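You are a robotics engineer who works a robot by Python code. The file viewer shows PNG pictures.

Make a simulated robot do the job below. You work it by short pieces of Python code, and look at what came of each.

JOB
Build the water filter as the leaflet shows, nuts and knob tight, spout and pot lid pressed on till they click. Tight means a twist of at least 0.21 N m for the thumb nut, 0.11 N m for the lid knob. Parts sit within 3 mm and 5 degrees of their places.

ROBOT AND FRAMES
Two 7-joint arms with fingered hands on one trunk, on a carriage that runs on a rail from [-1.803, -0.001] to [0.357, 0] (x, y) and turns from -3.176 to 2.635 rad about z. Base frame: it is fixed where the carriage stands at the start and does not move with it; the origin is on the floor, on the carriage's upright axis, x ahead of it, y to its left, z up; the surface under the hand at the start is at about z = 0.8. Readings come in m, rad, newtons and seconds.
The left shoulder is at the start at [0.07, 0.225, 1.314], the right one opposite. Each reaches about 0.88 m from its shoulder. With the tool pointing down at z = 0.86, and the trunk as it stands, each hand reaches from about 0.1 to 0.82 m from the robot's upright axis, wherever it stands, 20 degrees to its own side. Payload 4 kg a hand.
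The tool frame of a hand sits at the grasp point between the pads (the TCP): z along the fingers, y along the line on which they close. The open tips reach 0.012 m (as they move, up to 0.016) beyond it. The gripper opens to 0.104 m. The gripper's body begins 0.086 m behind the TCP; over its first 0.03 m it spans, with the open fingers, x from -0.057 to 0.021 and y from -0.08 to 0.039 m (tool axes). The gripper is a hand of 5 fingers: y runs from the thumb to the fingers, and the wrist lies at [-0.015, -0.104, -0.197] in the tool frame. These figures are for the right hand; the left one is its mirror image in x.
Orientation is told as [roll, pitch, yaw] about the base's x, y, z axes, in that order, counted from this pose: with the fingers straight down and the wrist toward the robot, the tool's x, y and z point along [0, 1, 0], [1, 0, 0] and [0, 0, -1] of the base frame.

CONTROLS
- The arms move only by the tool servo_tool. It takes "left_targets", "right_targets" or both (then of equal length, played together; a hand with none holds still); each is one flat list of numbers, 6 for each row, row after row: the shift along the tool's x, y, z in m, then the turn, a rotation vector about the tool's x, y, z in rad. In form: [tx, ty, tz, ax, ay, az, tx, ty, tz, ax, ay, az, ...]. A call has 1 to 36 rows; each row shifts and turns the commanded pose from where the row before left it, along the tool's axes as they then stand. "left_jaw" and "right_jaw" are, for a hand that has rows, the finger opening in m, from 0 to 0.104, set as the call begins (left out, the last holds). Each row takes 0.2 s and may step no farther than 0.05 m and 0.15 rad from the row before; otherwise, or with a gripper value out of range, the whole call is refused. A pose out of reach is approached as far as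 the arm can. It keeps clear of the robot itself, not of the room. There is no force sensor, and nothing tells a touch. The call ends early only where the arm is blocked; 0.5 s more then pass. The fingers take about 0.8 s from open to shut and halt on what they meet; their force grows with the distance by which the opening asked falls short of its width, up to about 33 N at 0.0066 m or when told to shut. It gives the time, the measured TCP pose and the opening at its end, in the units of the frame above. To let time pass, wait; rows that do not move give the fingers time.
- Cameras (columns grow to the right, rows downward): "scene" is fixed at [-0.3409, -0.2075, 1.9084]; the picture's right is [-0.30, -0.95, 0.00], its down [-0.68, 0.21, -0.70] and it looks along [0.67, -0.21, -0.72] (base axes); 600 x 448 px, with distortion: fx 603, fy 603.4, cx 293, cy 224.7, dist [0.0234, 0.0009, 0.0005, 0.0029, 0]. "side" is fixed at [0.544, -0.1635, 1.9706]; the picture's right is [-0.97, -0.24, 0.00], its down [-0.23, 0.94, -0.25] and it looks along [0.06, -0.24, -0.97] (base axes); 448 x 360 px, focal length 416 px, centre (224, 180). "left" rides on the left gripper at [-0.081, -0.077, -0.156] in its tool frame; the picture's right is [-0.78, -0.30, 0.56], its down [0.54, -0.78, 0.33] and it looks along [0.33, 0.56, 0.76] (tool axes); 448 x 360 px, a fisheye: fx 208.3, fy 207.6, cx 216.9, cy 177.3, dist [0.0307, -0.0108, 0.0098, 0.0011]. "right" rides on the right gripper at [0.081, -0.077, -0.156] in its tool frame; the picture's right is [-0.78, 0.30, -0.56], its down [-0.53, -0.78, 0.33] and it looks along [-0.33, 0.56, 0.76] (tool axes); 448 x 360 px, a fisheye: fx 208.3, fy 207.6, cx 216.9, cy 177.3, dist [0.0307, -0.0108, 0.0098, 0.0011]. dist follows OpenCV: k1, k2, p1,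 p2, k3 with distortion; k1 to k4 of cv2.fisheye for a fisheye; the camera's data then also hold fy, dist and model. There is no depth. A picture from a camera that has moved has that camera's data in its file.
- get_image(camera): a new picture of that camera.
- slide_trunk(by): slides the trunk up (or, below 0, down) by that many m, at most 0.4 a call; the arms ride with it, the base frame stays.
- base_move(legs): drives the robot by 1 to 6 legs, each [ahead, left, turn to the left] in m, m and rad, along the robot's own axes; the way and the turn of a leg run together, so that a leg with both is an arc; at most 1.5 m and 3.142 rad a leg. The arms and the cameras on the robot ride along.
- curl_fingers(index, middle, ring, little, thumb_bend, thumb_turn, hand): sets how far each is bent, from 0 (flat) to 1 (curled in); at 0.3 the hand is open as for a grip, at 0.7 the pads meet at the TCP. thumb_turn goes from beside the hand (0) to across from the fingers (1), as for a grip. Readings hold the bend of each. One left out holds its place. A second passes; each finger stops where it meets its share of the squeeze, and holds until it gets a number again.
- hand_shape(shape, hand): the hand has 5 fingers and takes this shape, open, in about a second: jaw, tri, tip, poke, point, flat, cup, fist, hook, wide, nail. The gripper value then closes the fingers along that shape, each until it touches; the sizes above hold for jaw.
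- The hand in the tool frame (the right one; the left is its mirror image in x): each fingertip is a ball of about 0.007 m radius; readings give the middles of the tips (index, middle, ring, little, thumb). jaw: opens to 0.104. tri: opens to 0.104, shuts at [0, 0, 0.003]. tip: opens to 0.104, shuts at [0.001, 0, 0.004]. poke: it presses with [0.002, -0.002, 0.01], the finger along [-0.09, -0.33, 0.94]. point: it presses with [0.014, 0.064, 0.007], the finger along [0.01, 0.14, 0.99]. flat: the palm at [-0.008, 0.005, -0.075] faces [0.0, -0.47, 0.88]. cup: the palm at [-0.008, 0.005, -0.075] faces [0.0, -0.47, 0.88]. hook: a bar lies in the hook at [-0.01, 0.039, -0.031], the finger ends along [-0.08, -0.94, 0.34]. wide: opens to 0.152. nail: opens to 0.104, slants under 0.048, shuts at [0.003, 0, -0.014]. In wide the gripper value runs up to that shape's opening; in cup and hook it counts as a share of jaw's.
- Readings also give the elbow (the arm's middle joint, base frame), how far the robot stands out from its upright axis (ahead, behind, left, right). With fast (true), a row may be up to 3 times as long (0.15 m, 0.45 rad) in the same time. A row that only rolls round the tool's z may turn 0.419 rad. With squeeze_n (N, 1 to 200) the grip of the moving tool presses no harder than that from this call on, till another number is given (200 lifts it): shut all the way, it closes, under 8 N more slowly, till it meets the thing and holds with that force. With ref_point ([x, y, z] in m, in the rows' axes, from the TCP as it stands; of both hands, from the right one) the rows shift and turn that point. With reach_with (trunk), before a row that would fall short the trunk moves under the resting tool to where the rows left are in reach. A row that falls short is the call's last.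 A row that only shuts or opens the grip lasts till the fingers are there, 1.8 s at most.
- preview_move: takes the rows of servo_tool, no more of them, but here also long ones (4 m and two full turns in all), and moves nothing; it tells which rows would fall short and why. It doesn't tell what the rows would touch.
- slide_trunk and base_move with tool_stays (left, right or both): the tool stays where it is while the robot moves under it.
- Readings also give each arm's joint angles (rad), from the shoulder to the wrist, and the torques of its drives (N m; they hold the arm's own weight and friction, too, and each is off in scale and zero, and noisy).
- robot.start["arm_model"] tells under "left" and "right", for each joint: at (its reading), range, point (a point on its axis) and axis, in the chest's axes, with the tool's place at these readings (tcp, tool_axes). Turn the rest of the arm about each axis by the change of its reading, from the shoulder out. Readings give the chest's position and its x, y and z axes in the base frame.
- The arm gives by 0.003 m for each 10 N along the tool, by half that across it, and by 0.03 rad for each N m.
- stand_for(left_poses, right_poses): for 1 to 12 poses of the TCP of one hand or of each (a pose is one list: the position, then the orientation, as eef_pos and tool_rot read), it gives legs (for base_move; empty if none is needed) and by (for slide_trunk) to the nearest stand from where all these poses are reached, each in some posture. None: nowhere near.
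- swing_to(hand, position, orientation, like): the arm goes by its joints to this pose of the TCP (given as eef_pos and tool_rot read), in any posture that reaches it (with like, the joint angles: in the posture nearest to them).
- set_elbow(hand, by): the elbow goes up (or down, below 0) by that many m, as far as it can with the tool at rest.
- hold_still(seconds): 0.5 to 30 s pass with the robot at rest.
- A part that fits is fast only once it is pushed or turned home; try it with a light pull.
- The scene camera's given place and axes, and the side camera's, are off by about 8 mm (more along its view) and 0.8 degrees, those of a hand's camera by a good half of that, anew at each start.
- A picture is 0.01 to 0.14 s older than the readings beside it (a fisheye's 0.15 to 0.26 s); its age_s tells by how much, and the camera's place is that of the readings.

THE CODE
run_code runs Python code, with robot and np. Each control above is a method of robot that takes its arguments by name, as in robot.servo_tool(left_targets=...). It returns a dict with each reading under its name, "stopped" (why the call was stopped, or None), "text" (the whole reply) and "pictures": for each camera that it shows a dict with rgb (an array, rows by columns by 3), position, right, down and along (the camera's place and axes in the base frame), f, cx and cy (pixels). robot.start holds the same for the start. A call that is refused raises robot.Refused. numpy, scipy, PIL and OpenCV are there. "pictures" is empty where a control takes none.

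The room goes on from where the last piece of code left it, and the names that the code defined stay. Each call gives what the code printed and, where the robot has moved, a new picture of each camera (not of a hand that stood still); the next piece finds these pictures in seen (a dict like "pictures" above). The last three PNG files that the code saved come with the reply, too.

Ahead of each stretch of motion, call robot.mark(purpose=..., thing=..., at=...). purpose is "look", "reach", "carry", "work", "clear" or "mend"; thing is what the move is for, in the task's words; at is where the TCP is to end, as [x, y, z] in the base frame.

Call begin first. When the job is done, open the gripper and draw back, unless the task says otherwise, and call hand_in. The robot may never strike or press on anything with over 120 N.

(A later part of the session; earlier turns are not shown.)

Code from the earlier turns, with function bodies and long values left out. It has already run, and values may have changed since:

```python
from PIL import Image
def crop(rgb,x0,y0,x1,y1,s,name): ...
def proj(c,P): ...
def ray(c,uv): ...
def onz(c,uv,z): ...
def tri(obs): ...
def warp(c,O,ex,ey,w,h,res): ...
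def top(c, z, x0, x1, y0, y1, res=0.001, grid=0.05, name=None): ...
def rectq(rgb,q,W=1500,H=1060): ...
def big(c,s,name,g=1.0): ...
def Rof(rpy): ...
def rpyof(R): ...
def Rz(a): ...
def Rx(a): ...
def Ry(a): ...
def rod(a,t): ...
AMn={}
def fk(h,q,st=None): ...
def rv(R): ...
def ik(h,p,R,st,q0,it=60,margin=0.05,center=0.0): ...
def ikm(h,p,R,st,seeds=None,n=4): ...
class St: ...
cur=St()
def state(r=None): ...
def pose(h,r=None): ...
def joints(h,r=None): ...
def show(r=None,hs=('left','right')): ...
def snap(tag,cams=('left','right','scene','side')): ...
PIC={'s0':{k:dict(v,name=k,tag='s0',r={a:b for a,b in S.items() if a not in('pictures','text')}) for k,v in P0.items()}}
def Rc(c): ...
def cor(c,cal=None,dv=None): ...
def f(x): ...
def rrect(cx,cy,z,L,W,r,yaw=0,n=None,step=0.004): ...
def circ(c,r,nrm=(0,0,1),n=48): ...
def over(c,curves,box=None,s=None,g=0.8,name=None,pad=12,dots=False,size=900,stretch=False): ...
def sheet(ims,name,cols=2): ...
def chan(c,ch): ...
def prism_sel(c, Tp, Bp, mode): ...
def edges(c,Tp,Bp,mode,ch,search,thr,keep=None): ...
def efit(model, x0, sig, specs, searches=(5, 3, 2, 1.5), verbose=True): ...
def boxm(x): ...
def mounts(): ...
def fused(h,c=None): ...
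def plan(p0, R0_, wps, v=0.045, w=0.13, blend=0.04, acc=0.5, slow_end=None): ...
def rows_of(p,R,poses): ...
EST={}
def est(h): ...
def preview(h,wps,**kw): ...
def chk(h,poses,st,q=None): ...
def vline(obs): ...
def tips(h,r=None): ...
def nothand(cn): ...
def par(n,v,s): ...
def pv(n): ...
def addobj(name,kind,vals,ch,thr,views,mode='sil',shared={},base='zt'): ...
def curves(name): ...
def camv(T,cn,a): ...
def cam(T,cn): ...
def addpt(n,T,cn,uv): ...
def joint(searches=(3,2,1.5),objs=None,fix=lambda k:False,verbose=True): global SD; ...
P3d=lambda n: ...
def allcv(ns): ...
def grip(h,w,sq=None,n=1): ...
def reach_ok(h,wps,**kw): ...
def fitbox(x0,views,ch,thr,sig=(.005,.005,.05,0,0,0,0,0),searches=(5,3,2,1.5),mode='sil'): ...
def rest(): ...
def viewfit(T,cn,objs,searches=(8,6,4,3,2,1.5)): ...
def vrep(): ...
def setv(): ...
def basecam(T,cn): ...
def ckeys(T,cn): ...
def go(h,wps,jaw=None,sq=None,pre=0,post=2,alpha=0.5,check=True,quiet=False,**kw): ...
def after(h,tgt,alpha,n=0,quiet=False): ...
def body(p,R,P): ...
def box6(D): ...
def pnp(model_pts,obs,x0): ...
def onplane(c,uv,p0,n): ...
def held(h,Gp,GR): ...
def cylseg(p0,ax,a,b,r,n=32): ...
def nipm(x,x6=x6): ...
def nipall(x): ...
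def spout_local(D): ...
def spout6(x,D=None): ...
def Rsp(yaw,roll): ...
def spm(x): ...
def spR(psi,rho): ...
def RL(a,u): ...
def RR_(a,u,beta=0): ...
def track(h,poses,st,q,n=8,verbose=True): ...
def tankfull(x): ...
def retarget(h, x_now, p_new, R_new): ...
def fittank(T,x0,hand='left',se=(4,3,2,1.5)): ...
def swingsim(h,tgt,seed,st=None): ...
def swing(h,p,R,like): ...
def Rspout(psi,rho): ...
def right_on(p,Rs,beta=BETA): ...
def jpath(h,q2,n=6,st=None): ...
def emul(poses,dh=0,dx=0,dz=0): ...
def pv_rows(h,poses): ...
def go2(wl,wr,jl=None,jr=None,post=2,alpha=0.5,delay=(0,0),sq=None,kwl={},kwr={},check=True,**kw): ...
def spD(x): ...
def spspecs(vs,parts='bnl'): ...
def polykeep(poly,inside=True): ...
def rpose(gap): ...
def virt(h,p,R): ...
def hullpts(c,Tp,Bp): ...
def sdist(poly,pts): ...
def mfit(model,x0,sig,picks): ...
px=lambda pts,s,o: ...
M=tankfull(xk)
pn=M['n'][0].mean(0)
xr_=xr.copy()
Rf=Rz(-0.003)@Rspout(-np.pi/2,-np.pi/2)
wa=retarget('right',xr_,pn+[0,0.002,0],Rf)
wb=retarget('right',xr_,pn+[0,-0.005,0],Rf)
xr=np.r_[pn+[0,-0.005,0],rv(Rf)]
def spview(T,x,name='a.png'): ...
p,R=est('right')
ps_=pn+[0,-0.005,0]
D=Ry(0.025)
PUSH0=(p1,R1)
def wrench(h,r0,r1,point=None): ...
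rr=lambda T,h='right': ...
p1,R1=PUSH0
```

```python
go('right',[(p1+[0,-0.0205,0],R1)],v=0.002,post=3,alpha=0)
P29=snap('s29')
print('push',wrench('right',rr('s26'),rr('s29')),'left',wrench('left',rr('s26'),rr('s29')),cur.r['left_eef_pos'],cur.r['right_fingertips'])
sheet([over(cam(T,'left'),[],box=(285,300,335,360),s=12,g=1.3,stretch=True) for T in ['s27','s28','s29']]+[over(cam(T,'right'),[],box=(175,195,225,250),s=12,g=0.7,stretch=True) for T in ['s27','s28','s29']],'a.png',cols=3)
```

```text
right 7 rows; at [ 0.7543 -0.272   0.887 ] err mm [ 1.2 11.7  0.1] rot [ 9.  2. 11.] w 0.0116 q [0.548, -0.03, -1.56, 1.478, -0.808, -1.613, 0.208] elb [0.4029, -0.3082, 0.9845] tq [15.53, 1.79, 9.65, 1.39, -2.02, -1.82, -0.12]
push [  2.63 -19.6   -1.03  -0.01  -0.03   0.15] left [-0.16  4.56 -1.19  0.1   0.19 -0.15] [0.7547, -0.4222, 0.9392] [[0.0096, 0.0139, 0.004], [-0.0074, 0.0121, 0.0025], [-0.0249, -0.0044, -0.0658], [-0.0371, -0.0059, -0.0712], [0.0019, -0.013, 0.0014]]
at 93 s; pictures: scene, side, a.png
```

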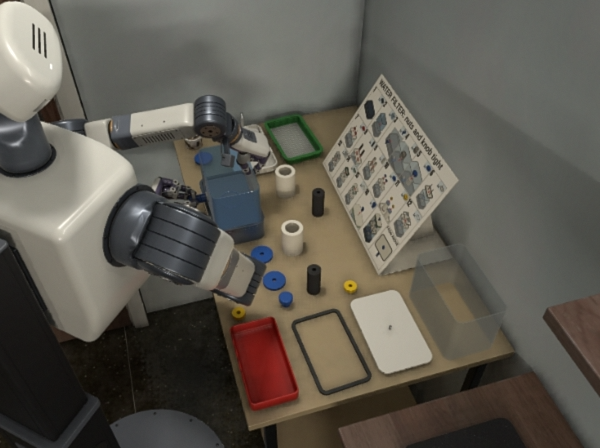

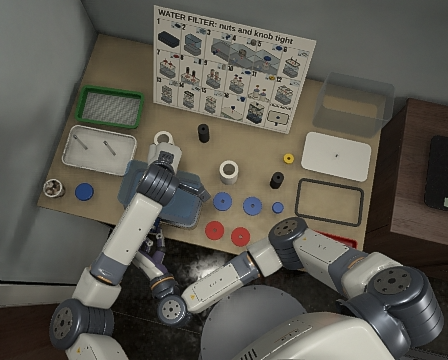

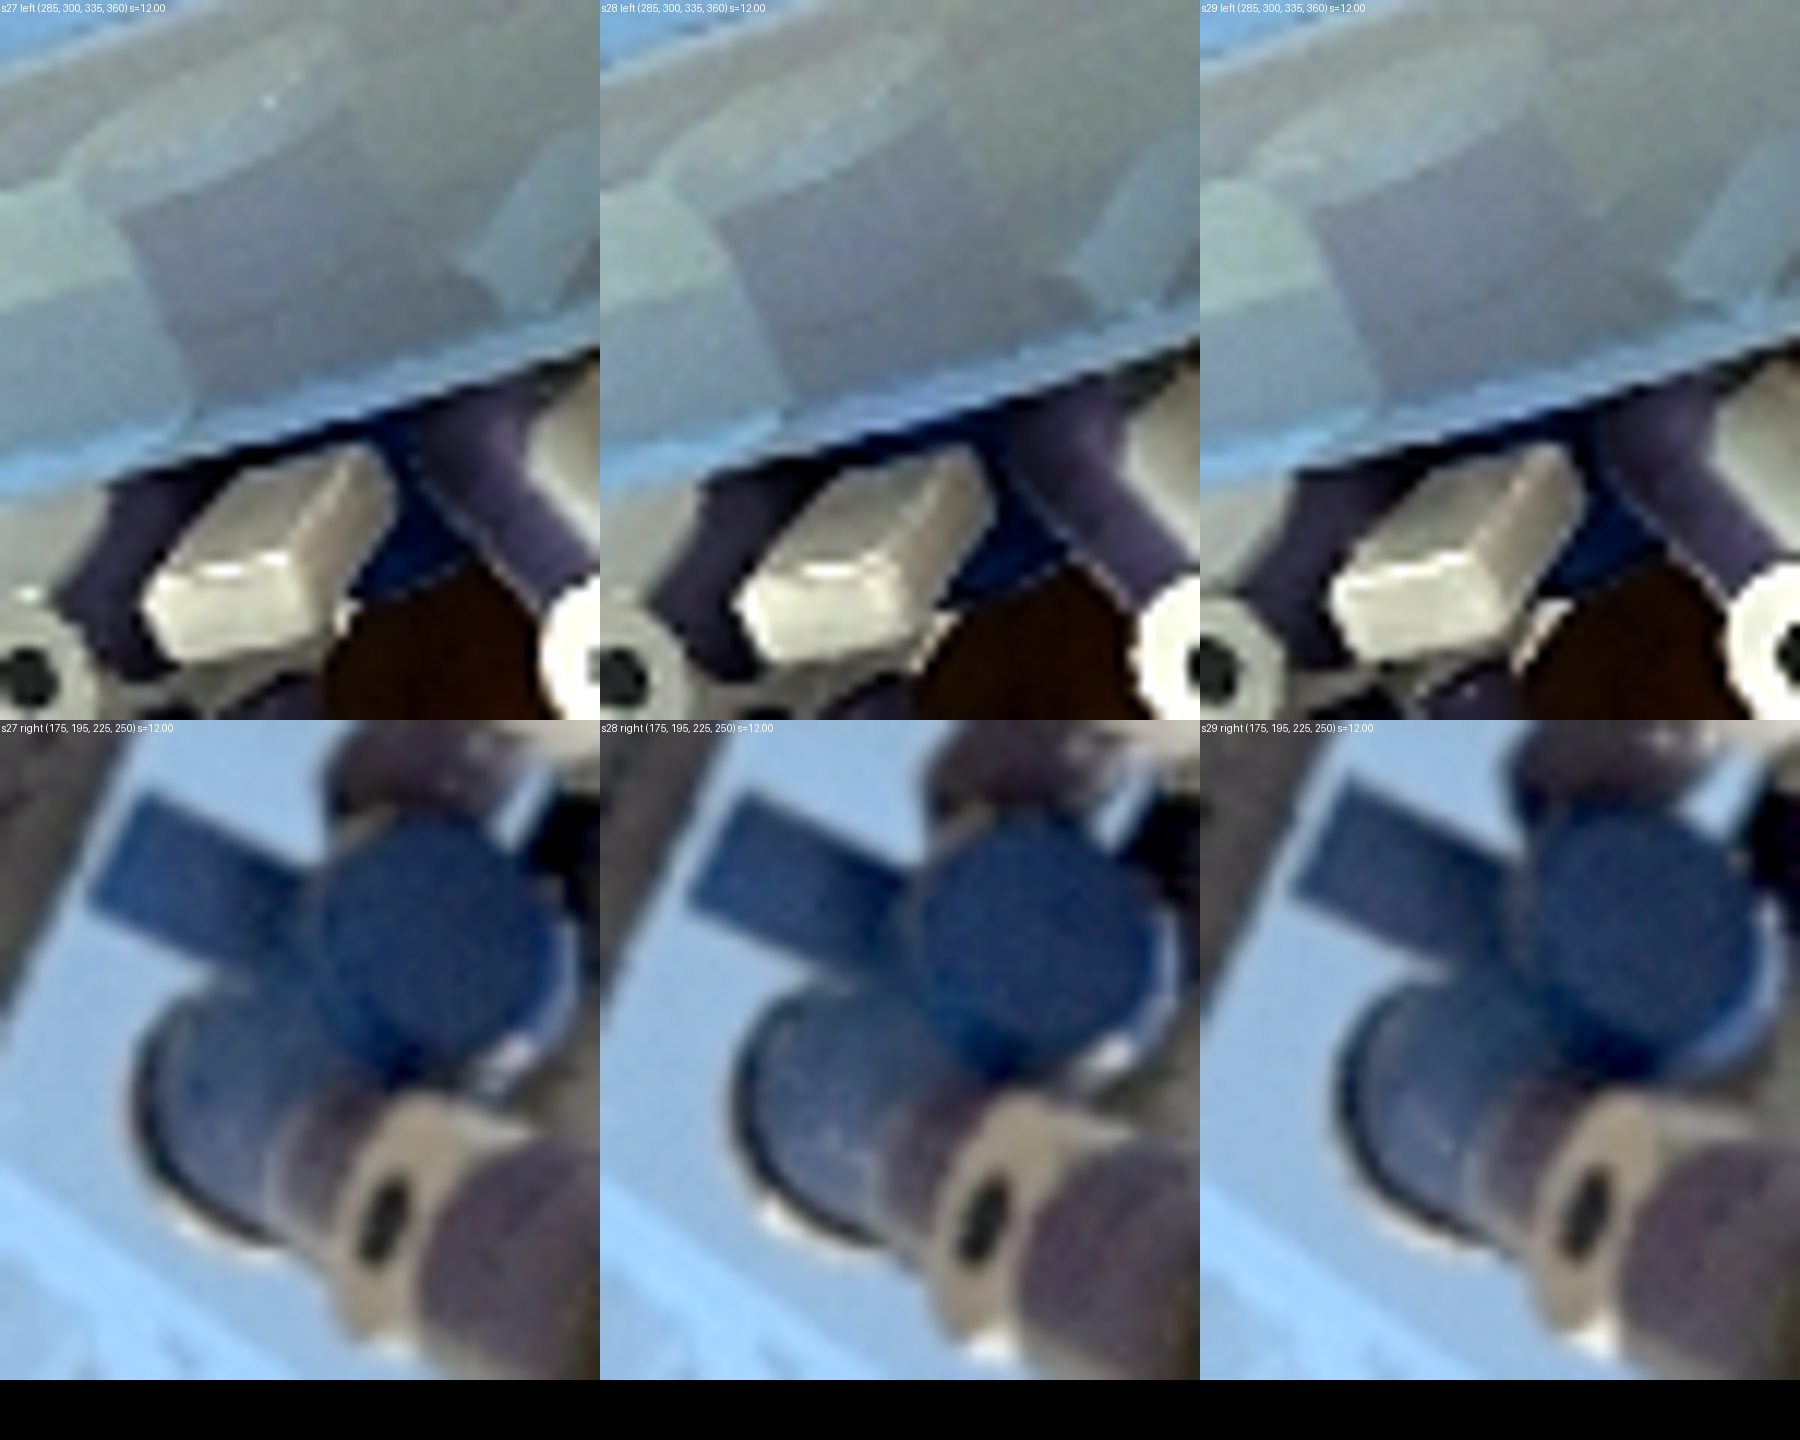

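```python
go('right',[(p1+[0,-0.002,0],R1)],v=0.005,post=3,alpha=0)
P30=snap('s30')
print('pull',wrench('right',rr('s26'),rr('s30')),'left',wrench('left',rr('s26'),rr('s30')),cur.r['left_eef_pos'],cur.r['right_fingertips'])
sheet([over(cam(T,'left'),[],box=(285,300,335,360),s=12,g=1.3,stretch=True) for T in ['s26','s29','s30']]+[over(cam(T,'right'),[],box=(175,195,225,250),s=12,g=0.7,stretch=True) for T in ['s26','s29','s30']],'a.png',cols=3)
```

```text
right 8 rows; at [ 0.7535 -0.2689  0.8868] err mm [ 0.3 -3.8 -0. ] rot [ 2. -1.  1.] w 0.011 q [0.539, -0.047, -1.564, 1.461, -0.826, -1.627, 0.208] elb [0.4064, -0.3059, 0.9842] tq [7.86, -8.5, 3.51, 6.73, -0.68, 0.35, 0.37]
pull [-0.92  2.91 -1.66  0.11 -0.03  0.12] left [ 0.28 -2.88 -2.39  0.12  0.06 -0.09] [0.7553, -0.4217, 0.9384] [[0.0093, 0.0147, 0.0033], [-0.0081, 0.0119, 0.004], [-0.0249, -0.0044, -0.0658], [-0.0371, -0.0059, -0.0712], [-0.0002, -0.0143, 0.0025]]
at 95 s; pictures: scene, right, side, a.png
```

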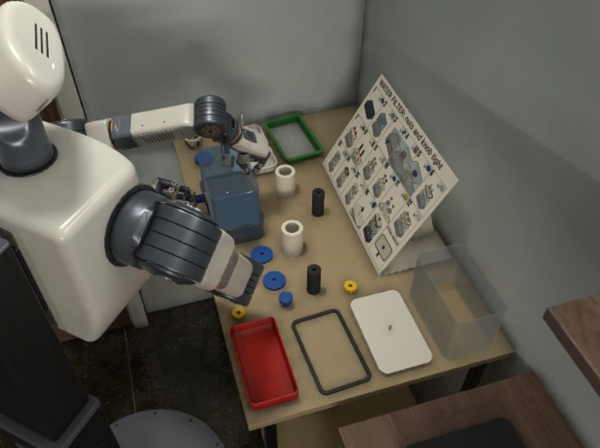

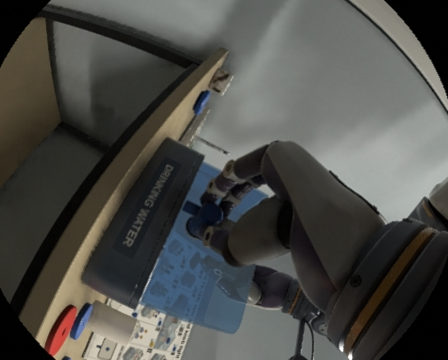

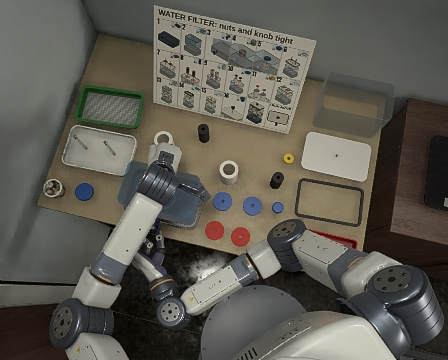

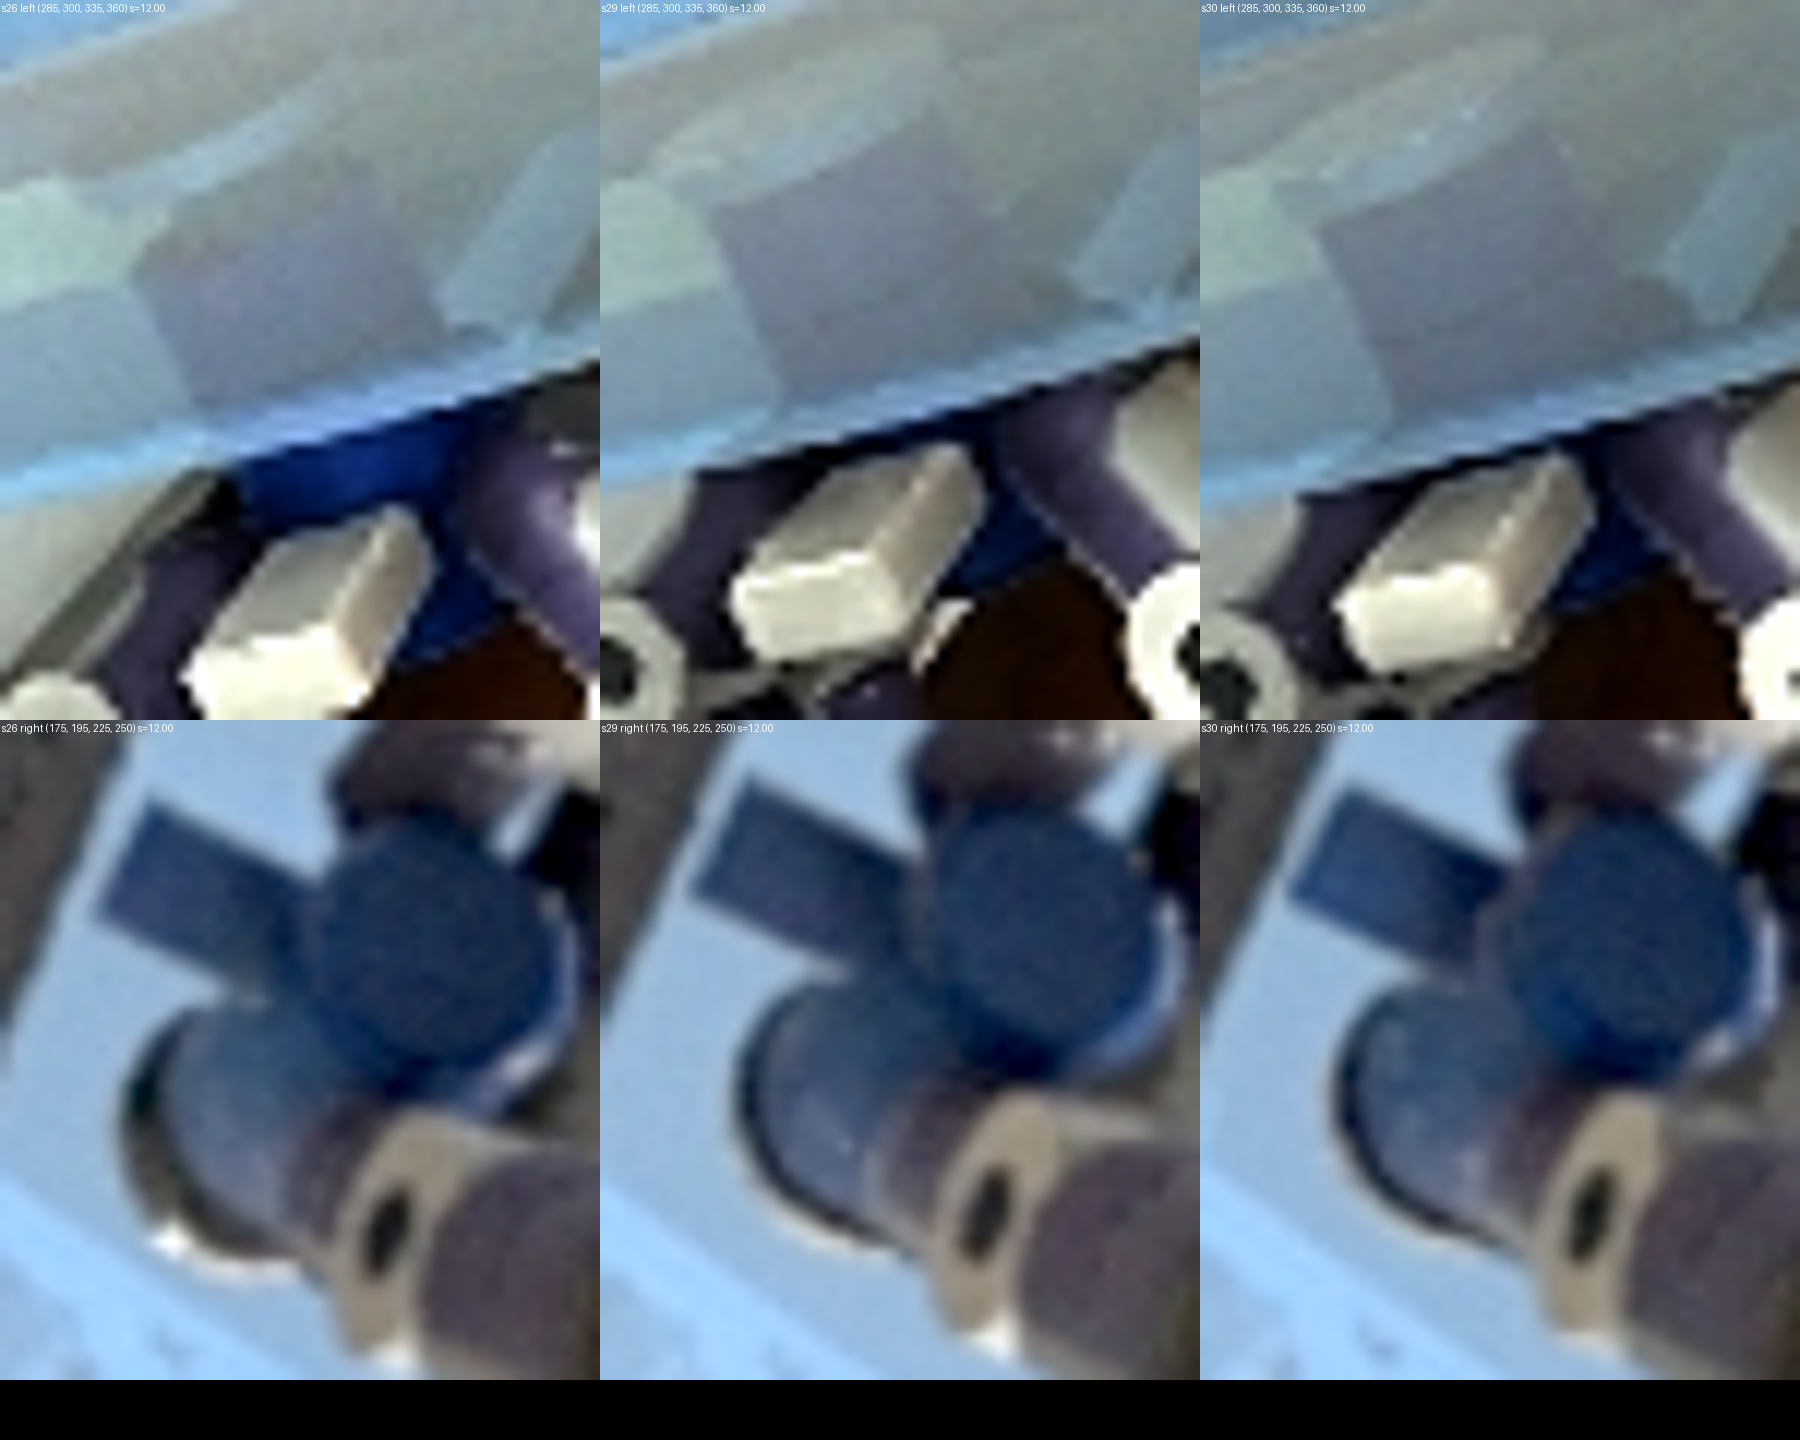

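```python
show()
print(EST)
print(PUSH0)
```

```text
t 94.8 stopped None base [0.3533, 0.0007, -0.75] chest z 1.2747
  left [0.7553, -0.4217, 0.9384] [0.25, 0.095, -1.572] w 0.0016 tip q [0.944, 0.215, -1.14, 1.553, 0.569, -1.318, 0.223] elb [0.801, -0.0321, 1.0878] tq [18.59, -2.82, 5.79, 3.27, -0.26, 1.04, 0.14]
  right [0.7538, -0.2691, 0.8872] [-1.32, 0.008, 0.055] w 0.011 tri q [0.539, -0.047, -1.564, 1.461, -0.826, -1.627, 0.208] elb [0.4064, -0.3059, 0.9842] tq [7.86, -8.5, 3.51, 6.73, -0.68, 0.35, 0.37]
<lambda> (pts, s, o)
{'left': (array([ 0.7537, -0.422 ,  0.938 ]), array([[ 0.9688, -0.0003,  0.248 ],
       [-0.0252, -0.9949,  0.0972],
       [ 0.2467, -0.1004, -0.9639]])), 'right': (array([ 0.7532, -0.2652,  0.8869]), array([[-0.0227,  0.9985,  0.0492],
       [ 0.2455,  0.0533, -0.9679],
       [-0.9691, -0.0099, -0.2463]]))}
(array([ 0.7532, -0.2632,  0.8869]), array([[-0.0227,  0.9985,  0.0492],
       [ 0.2455,  0.0533, -0.9679],
       [-0.9691, -0.0099, -0.2463]]))
at 95 s; pictures: none, as the robot has not moved
```

```python
import inspect
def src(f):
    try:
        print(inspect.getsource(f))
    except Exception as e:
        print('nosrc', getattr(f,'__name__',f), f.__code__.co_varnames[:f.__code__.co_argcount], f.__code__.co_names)
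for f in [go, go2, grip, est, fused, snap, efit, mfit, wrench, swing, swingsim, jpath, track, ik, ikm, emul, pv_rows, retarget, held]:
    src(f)
```

```text
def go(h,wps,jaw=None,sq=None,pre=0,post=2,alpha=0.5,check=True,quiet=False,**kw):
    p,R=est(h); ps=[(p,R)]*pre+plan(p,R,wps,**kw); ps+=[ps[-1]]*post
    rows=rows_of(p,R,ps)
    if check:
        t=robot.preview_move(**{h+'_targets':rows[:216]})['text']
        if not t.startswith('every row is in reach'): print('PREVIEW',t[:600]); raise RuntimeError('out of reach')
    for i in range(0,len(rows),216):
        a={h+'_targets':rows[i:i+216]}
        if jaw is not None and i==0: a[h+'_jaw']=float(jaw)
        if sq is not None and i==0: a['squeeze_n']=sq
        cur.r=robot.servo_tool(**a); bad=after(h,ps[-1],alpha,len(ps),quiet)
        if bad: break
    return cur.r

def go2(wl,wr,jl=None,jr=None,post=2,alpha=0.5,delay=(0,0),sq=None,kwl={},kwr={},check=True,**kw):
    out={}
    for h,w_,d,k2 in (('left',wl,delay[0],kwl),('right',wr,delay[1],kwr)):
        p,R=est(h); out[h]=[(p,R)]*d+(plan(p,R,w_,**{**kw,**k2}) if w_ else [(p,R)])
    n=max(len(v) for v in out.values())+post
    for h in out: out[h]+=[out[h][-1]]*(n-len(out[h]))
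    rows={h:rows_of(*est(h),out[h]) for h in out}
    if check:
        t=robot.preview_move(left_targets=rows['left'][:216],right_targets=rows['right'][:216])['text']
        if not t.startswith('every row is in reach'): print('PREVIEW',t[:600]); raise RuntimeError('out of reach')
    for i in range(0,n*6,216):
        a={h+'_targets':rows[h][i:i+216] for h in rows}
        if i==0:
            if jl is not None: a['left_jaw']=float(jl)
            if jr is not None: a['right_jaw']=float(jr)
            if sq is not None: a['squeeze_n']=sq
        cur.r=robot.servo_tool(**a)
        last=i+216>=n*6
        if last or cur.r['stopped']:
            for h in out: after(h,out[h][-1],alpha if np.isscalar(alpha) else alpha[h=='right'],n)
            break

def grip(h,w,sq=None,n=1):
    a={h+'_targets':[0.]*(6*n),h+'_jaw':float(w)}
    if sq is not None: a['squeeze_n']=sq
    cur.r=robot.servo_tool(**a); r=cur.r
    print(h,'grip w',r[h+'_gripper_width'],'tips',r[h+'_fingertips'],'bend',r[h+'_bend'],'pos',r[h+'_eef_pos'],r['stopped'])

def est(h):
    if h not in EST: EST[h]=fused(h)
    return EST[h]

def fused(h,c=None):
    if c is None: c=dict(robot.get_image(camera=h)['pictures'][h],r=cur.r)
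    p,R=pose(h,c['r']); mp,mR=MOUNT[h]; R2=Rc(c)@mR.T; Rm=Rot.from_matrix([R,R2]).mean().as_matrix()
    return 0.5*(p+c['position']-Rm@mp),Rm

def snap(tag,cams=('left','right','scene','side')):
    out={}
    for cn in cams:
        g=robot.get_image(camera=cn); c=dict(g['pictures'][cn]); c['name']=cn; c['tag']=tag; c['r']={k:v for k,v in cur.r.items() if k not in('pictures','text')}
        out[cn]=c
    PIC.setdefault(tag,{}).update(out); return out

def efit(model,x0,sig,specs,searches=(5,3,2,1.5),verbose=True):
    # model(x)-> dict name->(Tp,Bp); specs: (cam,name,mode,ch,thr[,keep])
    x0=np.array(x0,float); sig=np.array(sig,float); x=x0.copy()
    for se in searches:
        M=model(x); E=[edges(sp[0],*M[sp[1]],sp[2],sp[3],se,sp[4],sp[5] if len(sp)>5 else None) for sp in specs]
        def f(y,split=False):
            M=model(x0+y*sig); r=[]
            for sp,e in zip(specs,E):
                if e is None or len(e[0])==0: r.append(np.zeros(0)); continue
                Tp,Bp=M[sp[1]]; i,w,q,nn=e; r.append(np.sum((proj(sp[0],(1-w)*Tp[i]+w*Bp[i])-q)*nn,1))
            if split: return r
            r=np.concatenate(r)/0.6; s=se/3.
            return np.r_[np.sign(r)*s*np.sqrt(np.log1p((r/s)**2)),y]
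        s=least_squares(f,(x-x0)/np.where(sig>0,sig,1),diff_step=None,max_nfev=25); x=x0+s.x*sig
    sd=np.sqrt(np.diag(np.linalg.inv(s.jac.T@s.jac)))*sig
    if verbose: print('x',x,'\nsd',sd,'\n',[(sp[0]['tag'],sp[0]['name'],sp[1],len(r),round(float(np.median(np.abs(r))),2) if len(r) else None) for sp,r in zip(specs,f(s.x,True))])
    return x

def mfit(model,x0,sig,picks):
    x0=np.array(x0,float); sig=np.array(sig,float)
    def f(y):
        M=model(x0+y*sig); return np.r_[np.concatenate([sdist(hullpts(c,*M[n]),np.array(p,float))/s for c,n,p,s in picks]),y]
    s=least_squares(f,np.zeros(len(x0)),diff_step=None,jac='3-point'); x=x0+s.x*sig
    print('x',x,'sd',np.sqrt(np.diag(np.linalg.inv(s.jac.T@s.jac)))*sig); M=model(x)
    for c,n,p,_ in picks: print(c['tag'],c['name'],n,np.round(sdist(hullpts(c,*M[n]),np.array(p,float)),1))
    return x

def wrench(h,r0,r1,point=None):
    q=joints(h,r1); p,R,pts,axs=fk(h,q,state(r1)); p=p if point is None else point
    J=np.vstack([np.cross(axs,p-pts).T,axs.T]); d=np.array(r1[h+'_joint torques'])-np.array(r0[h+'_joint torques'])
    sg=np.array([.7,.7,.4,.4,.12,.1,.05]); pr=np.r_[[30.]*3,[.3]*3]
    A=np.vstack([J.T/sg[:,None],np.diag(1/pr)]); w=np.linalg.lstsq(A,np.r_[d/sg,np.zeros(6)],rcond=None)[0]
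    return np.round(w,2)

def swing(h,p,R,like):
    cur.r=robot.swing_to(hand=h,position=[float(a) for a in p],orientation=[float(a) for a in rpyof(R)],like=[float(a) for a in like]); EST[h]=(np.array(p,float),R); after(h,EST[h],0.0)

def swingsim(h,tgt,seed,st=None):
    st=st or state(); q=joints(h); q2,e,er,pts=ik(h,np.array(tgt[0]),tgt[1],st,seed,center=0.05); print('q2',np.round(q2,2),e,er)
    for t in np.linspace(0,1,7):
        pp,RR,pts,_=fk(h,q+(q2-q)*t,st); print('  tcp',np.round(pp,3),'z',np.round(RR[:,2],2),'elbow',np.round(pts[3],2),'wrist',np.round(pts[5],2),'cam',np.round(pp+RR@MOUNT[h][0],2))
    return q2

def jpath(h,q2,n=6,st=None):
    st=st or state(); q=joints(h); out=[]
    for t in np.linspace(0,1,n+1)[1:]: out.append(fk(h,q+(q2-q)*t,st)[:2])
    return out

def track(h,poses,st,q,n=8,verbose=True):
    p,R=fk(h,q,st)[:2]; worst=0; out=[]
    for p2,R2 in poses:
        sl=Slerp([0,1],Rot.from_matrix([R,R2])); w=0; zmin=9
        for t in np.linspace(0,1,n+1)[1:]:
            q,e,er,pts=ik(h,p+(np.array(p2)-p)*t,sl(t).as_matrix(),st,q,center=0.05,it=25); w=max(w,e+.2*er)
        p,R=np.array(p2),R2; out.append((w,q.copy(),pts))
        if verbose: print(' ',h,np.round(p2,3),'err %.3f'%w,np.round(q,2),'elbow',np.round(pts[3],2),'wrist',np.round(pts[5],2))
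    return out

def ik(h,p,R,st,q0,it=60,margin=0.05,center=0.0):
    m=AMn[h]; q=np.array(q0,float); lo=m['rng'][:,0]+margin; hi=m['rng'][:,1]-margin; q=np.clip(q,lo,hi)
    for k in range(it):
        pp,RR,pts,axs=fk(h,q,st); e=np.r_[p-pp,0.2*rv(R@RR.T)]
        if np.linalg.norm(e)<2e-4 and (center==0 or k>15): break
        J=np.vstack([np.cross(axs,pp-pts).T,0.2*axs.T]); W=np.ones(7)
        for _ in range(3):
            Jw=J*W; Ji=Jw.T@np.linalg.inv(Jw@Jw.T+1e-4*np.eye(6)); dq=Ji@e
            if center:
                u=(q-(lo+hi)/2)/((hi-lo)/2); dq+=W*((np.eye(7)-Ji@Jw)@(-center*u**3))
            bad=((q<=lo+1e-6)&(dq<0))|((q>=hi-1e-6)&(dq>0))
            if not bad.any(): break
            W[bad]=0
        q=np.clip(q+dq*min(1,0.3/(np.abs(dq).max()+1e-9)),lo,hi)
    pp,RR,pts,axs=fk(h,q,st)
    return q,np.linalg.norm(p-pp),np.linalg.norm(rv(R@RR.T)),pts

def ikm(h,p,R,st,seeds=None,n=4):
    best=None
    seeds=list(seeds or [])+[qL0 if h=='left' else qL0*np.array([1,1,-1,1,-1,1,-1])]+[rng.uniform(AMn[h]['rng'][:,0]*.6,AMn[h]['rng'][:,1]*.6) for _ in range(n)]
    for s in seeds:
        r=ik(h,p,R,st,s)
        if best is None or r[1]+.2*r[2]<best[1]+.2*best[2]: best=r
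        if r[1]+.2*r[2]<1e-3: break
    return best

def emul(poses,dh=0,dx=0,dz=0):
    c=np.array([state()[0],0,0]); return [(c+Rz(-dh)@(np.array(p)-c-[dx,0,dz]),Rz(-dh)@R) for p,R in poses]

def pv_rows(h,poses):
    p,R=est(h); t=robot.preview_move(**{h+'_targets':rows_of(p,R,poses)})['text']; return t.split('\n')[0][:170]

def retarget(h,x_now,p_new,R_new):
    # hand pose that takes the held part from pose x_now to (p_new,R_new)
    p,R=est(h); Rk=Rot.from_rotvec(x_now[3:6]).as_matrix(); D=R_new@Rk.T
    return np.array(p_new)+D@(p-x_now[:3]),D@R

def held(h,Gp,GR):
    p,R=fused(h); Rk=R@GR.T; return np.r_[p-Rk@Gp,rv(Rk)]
at 95 s; pictures: none, as the robot has not moved
```

```python
snap('s31')
big(cam('s31','scene'),2,'a.png')
big(cam('s31','side'),2,'b.png')
big(cam('s31','left'),2,'c.png')
```

```text
at 95 s; pictures: a.png, b.png, c.png
```

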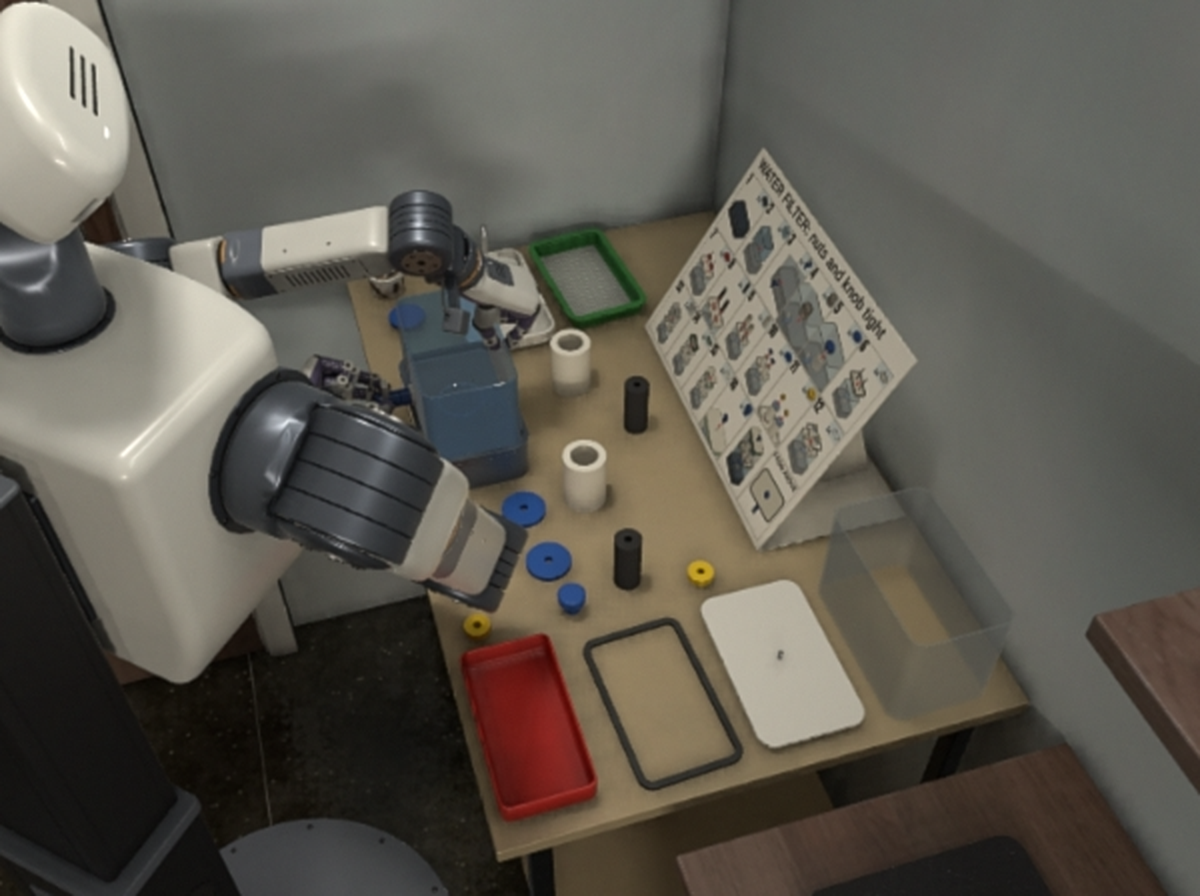

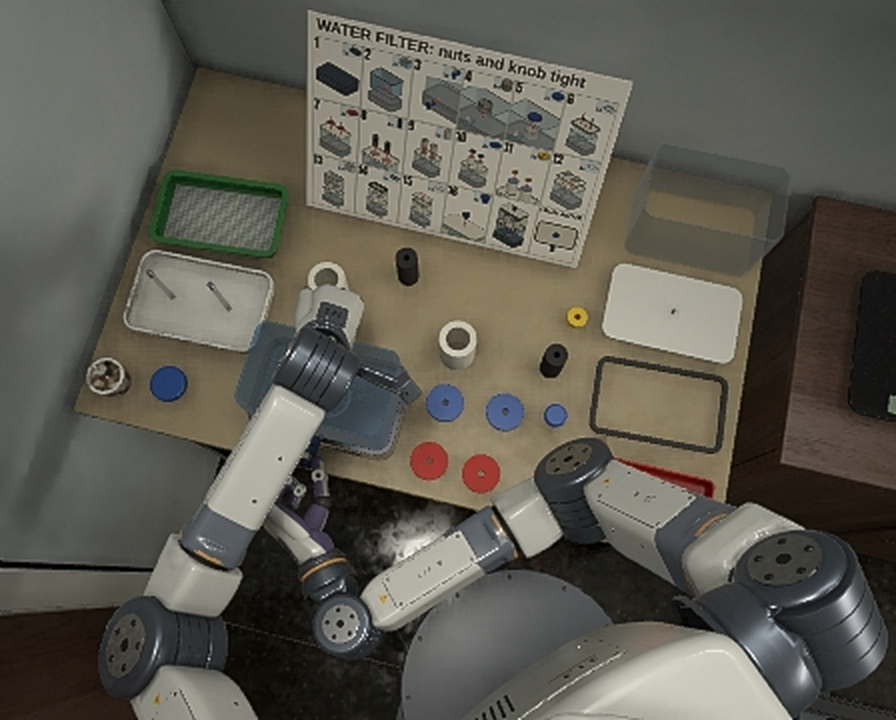

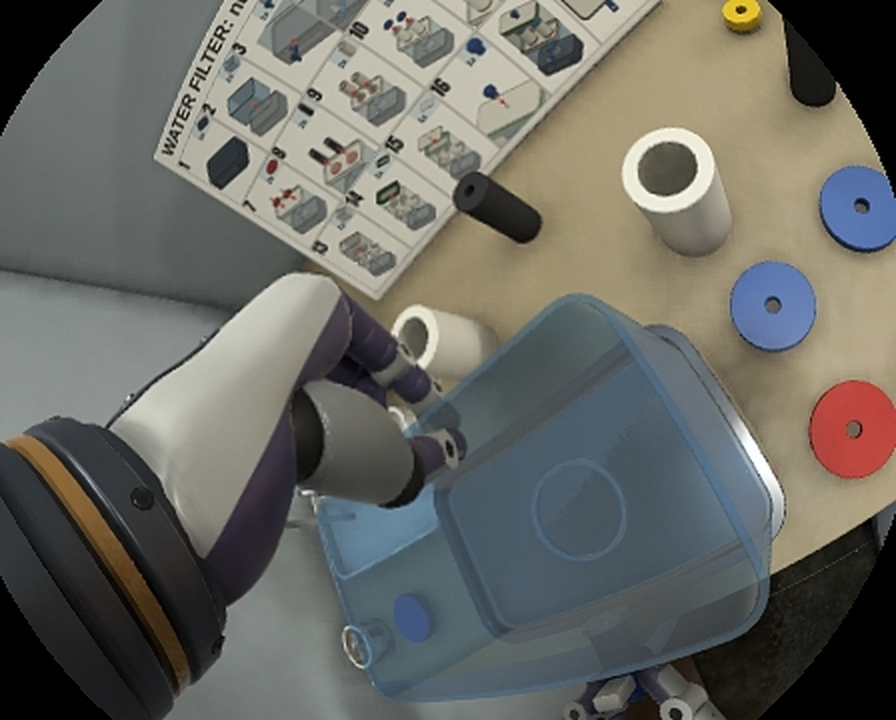

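```python
O=np.array([0.877,-0.803,1.065]); ex=np.array([-1,0,0.]); ey=np.array([0,0.15,-0.26]); ey/=np.linalg.norm(ey)
cands=[]
for T in PIC:
    for cn in PIC[T]:
        c=cam(T,cn)
        P=[O+a*ex+b*ey for a,b in [(0.25,0.07),(0.251,0.07),(0.25,0.071)]]
        q=proj(c,np.array(P)); 
        if (np.array(P[0])-c['position'])@c['along']<0: continue
        H,W=c['rgb'].shape[:2]
        if 0<q[0,0]<W and 0<q[0,1]<H:
            A=abs(np.cross(q[1]-q[0],q[2]-q[0])); cands.append((A,T,cn))
cands.sort(reverse=True); print(cands[:12])
# stack the side pictures for a sharper view
acc=[]
for T in PIC:
    if 'side' in PIC[T]:
        acc.append(warp(cam(T,'side'),O,ex,ey,1400,1000,0.0003).astype(float))
Image.fromarray(np.median(acc,0).astype(np.uint8)).save('a.png')
Image.fromarray(warp(cam(cands[0][1],cands[0][2]),O,ex,ey,1400,1000,0.0003)).save('b.png')
```

```text
[(np.float64(0.5402688570500114), 's2', 'left'), (np.float64(0.5388194679658015), 's3', 'left'), (np.float64(0.3140586444499959), 's1', 'left'), (np.float64(0.2567839901508532), 's12', 'left'), (np.float64(0.2549385474332788), 's13', 'left'), (np.float64(0.2101799562853771), 's23', 'left'), (np.float64(0.1477010429666731), 's17', 'right'), (np.float64(0.1476818953457073), 's19', 'right'), (np.float64(0.14735585822835762), 's16', 'right'), (np.float64(0.13383601843529658), 's9', 'side'), (np.float64(0.13383601843529658), 's8', 'side'), (np.float64(0.13383601843529658), 's7', 'side')]
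at 95 s; pictures: a.png, b.png
```

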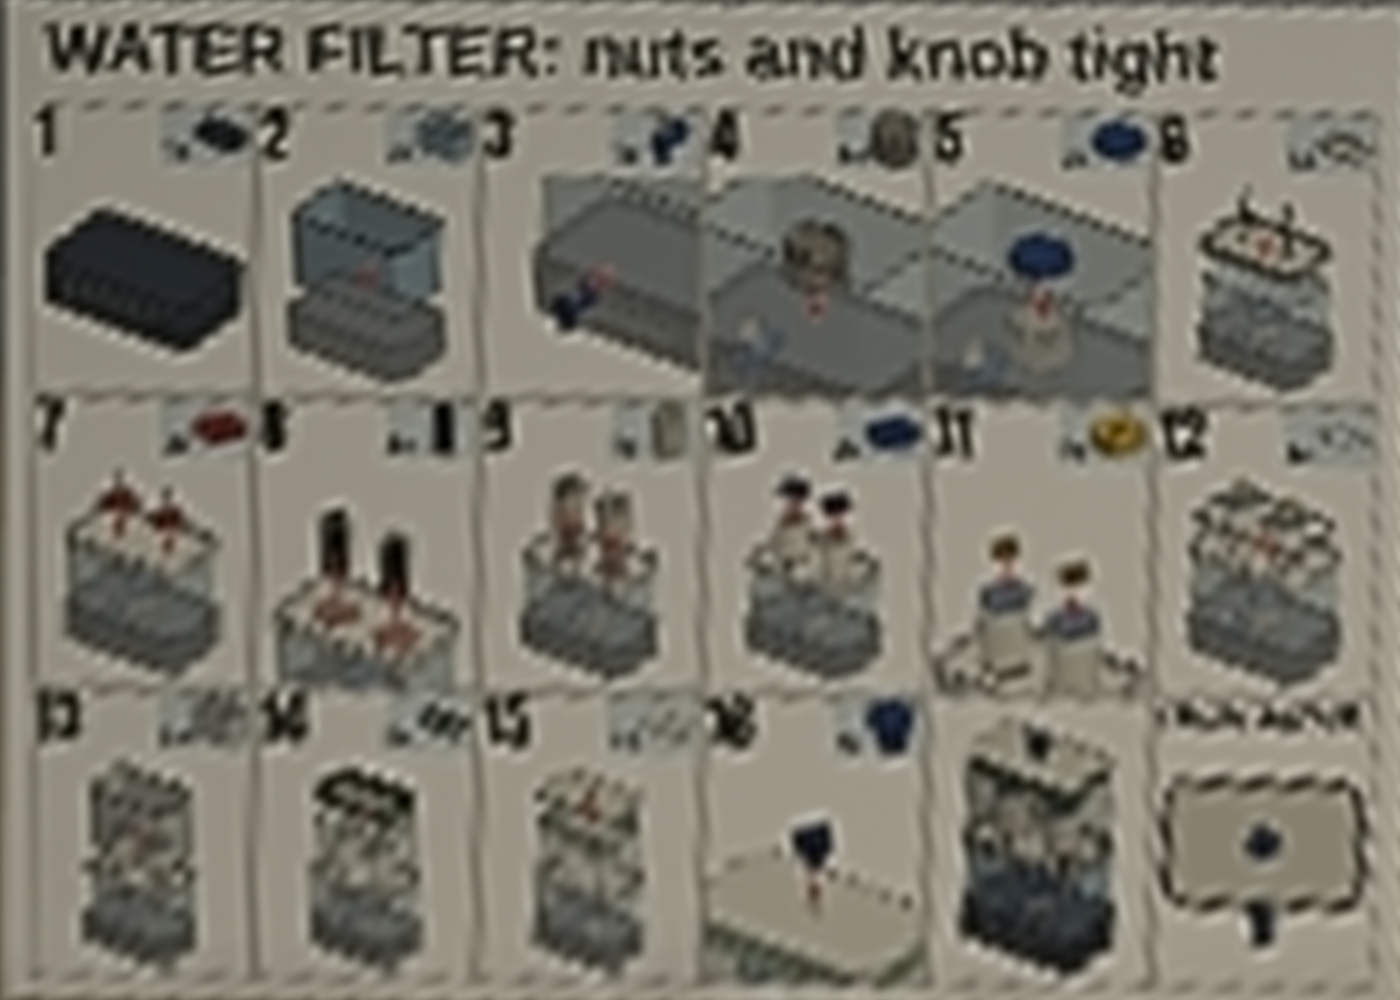

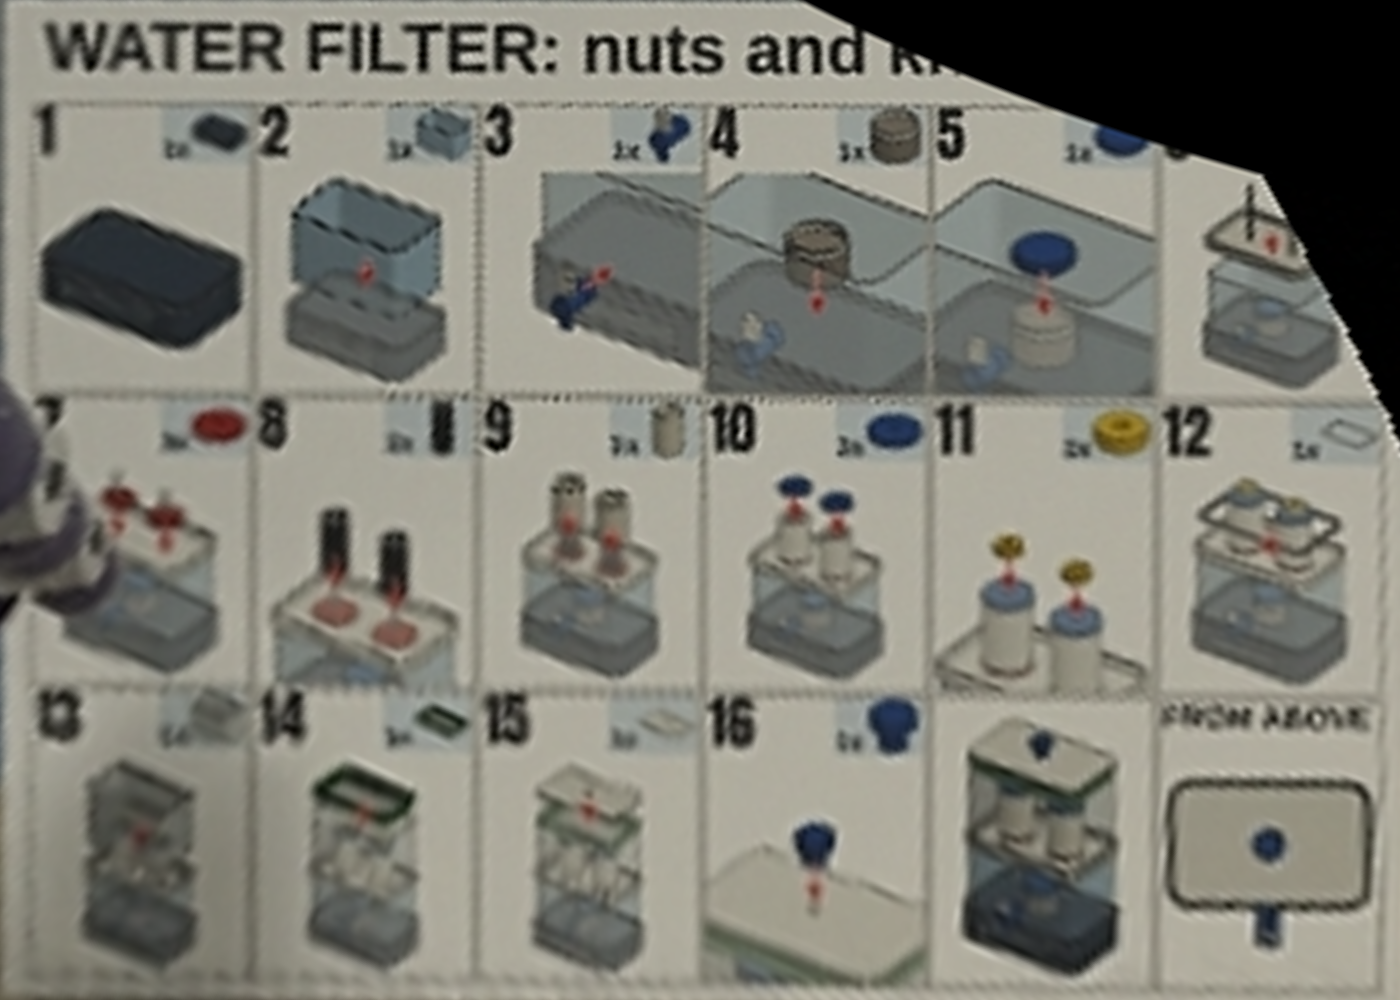

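```python
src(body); print(AMn['left']['rng'], AMn['right']['rng'])
P0=np.array([1.07,-0.33,0.825])
cands=[]
for T in PIC:
    for cn in PIC[T]:
        c=cam(T,cn); d=P0-c['position']
        if d@c['along']<0.3*np.linalg.norm(d): continue
        q=proj(c,P0[None])[0]; H,W=c['rgb'].shape[:2]
        if 10<q[0]<W-10 and 10<q[1]<H-10:
            cands.append((round(c['f']/np.linalg.norm(d)/1000,2),T,cn,np.round(q)))
cands.sort(key=lambda a:-a[0]); print(cands[:30])
ims=[over(cam(T,cn),[circ((1.07,-0.33,0.847),0.025),circ((1.07,-0.33,0.802),0.025),circ((0.9895,-0.337,0.814),0.025)],size=450,pad=15) for _,T,cn,_ in cands[:12]]
sheet(ims,'a.png',4)
```

```text
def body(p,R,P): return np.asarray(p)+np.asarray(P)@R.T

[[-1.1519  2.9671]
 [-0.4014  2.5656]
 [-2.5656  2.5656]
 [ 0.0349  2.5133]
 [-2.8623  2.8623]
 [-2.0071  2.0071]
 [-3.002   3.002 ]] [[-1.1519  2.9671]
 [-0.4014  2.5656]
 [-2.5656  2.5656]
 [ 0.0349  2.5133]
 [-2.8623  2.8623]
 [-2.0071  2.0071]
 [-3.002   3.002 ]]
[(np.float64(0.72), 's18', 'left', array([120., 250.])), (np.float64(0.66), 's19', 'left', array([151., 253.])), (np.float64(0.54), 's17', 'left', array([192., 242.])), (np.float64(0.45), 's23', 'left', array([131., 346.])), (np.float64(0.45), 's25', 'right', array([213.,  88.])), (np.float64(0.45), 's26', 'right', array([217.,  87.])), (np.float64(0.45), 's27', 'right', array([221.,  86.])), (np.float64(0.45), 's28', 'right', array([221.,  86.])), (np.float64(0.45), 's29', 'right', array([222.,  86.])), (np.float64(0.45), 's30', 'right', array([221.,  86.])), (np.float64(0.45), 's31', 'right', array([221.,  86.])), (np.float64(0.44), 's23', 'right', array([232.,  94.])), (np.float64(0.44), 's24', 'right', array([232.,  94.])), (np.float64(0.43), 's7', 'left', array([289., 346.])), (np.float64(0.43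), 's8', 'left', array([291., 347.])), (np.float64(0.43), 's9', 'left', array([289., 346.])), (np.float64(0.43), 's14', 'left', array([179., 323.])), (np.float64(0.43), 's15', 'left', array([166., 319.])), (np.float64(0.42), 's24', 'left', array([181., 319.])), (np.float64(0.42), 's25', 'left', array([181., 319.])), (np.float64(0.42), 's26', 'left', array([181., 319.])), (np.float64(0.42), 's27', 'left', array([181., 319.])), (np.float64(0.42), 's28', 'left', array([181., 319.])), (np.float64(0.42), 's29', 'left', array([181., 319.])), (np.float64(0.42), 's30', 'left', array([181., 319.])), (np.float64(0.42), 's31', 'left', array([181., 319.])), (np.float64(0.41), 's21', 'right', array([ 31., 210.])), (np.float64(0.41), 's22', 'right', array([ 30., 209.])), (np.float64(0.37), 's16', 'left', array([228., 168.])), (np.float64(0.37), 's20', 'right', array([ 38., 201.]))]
at 95 s; pictures: a.png
```

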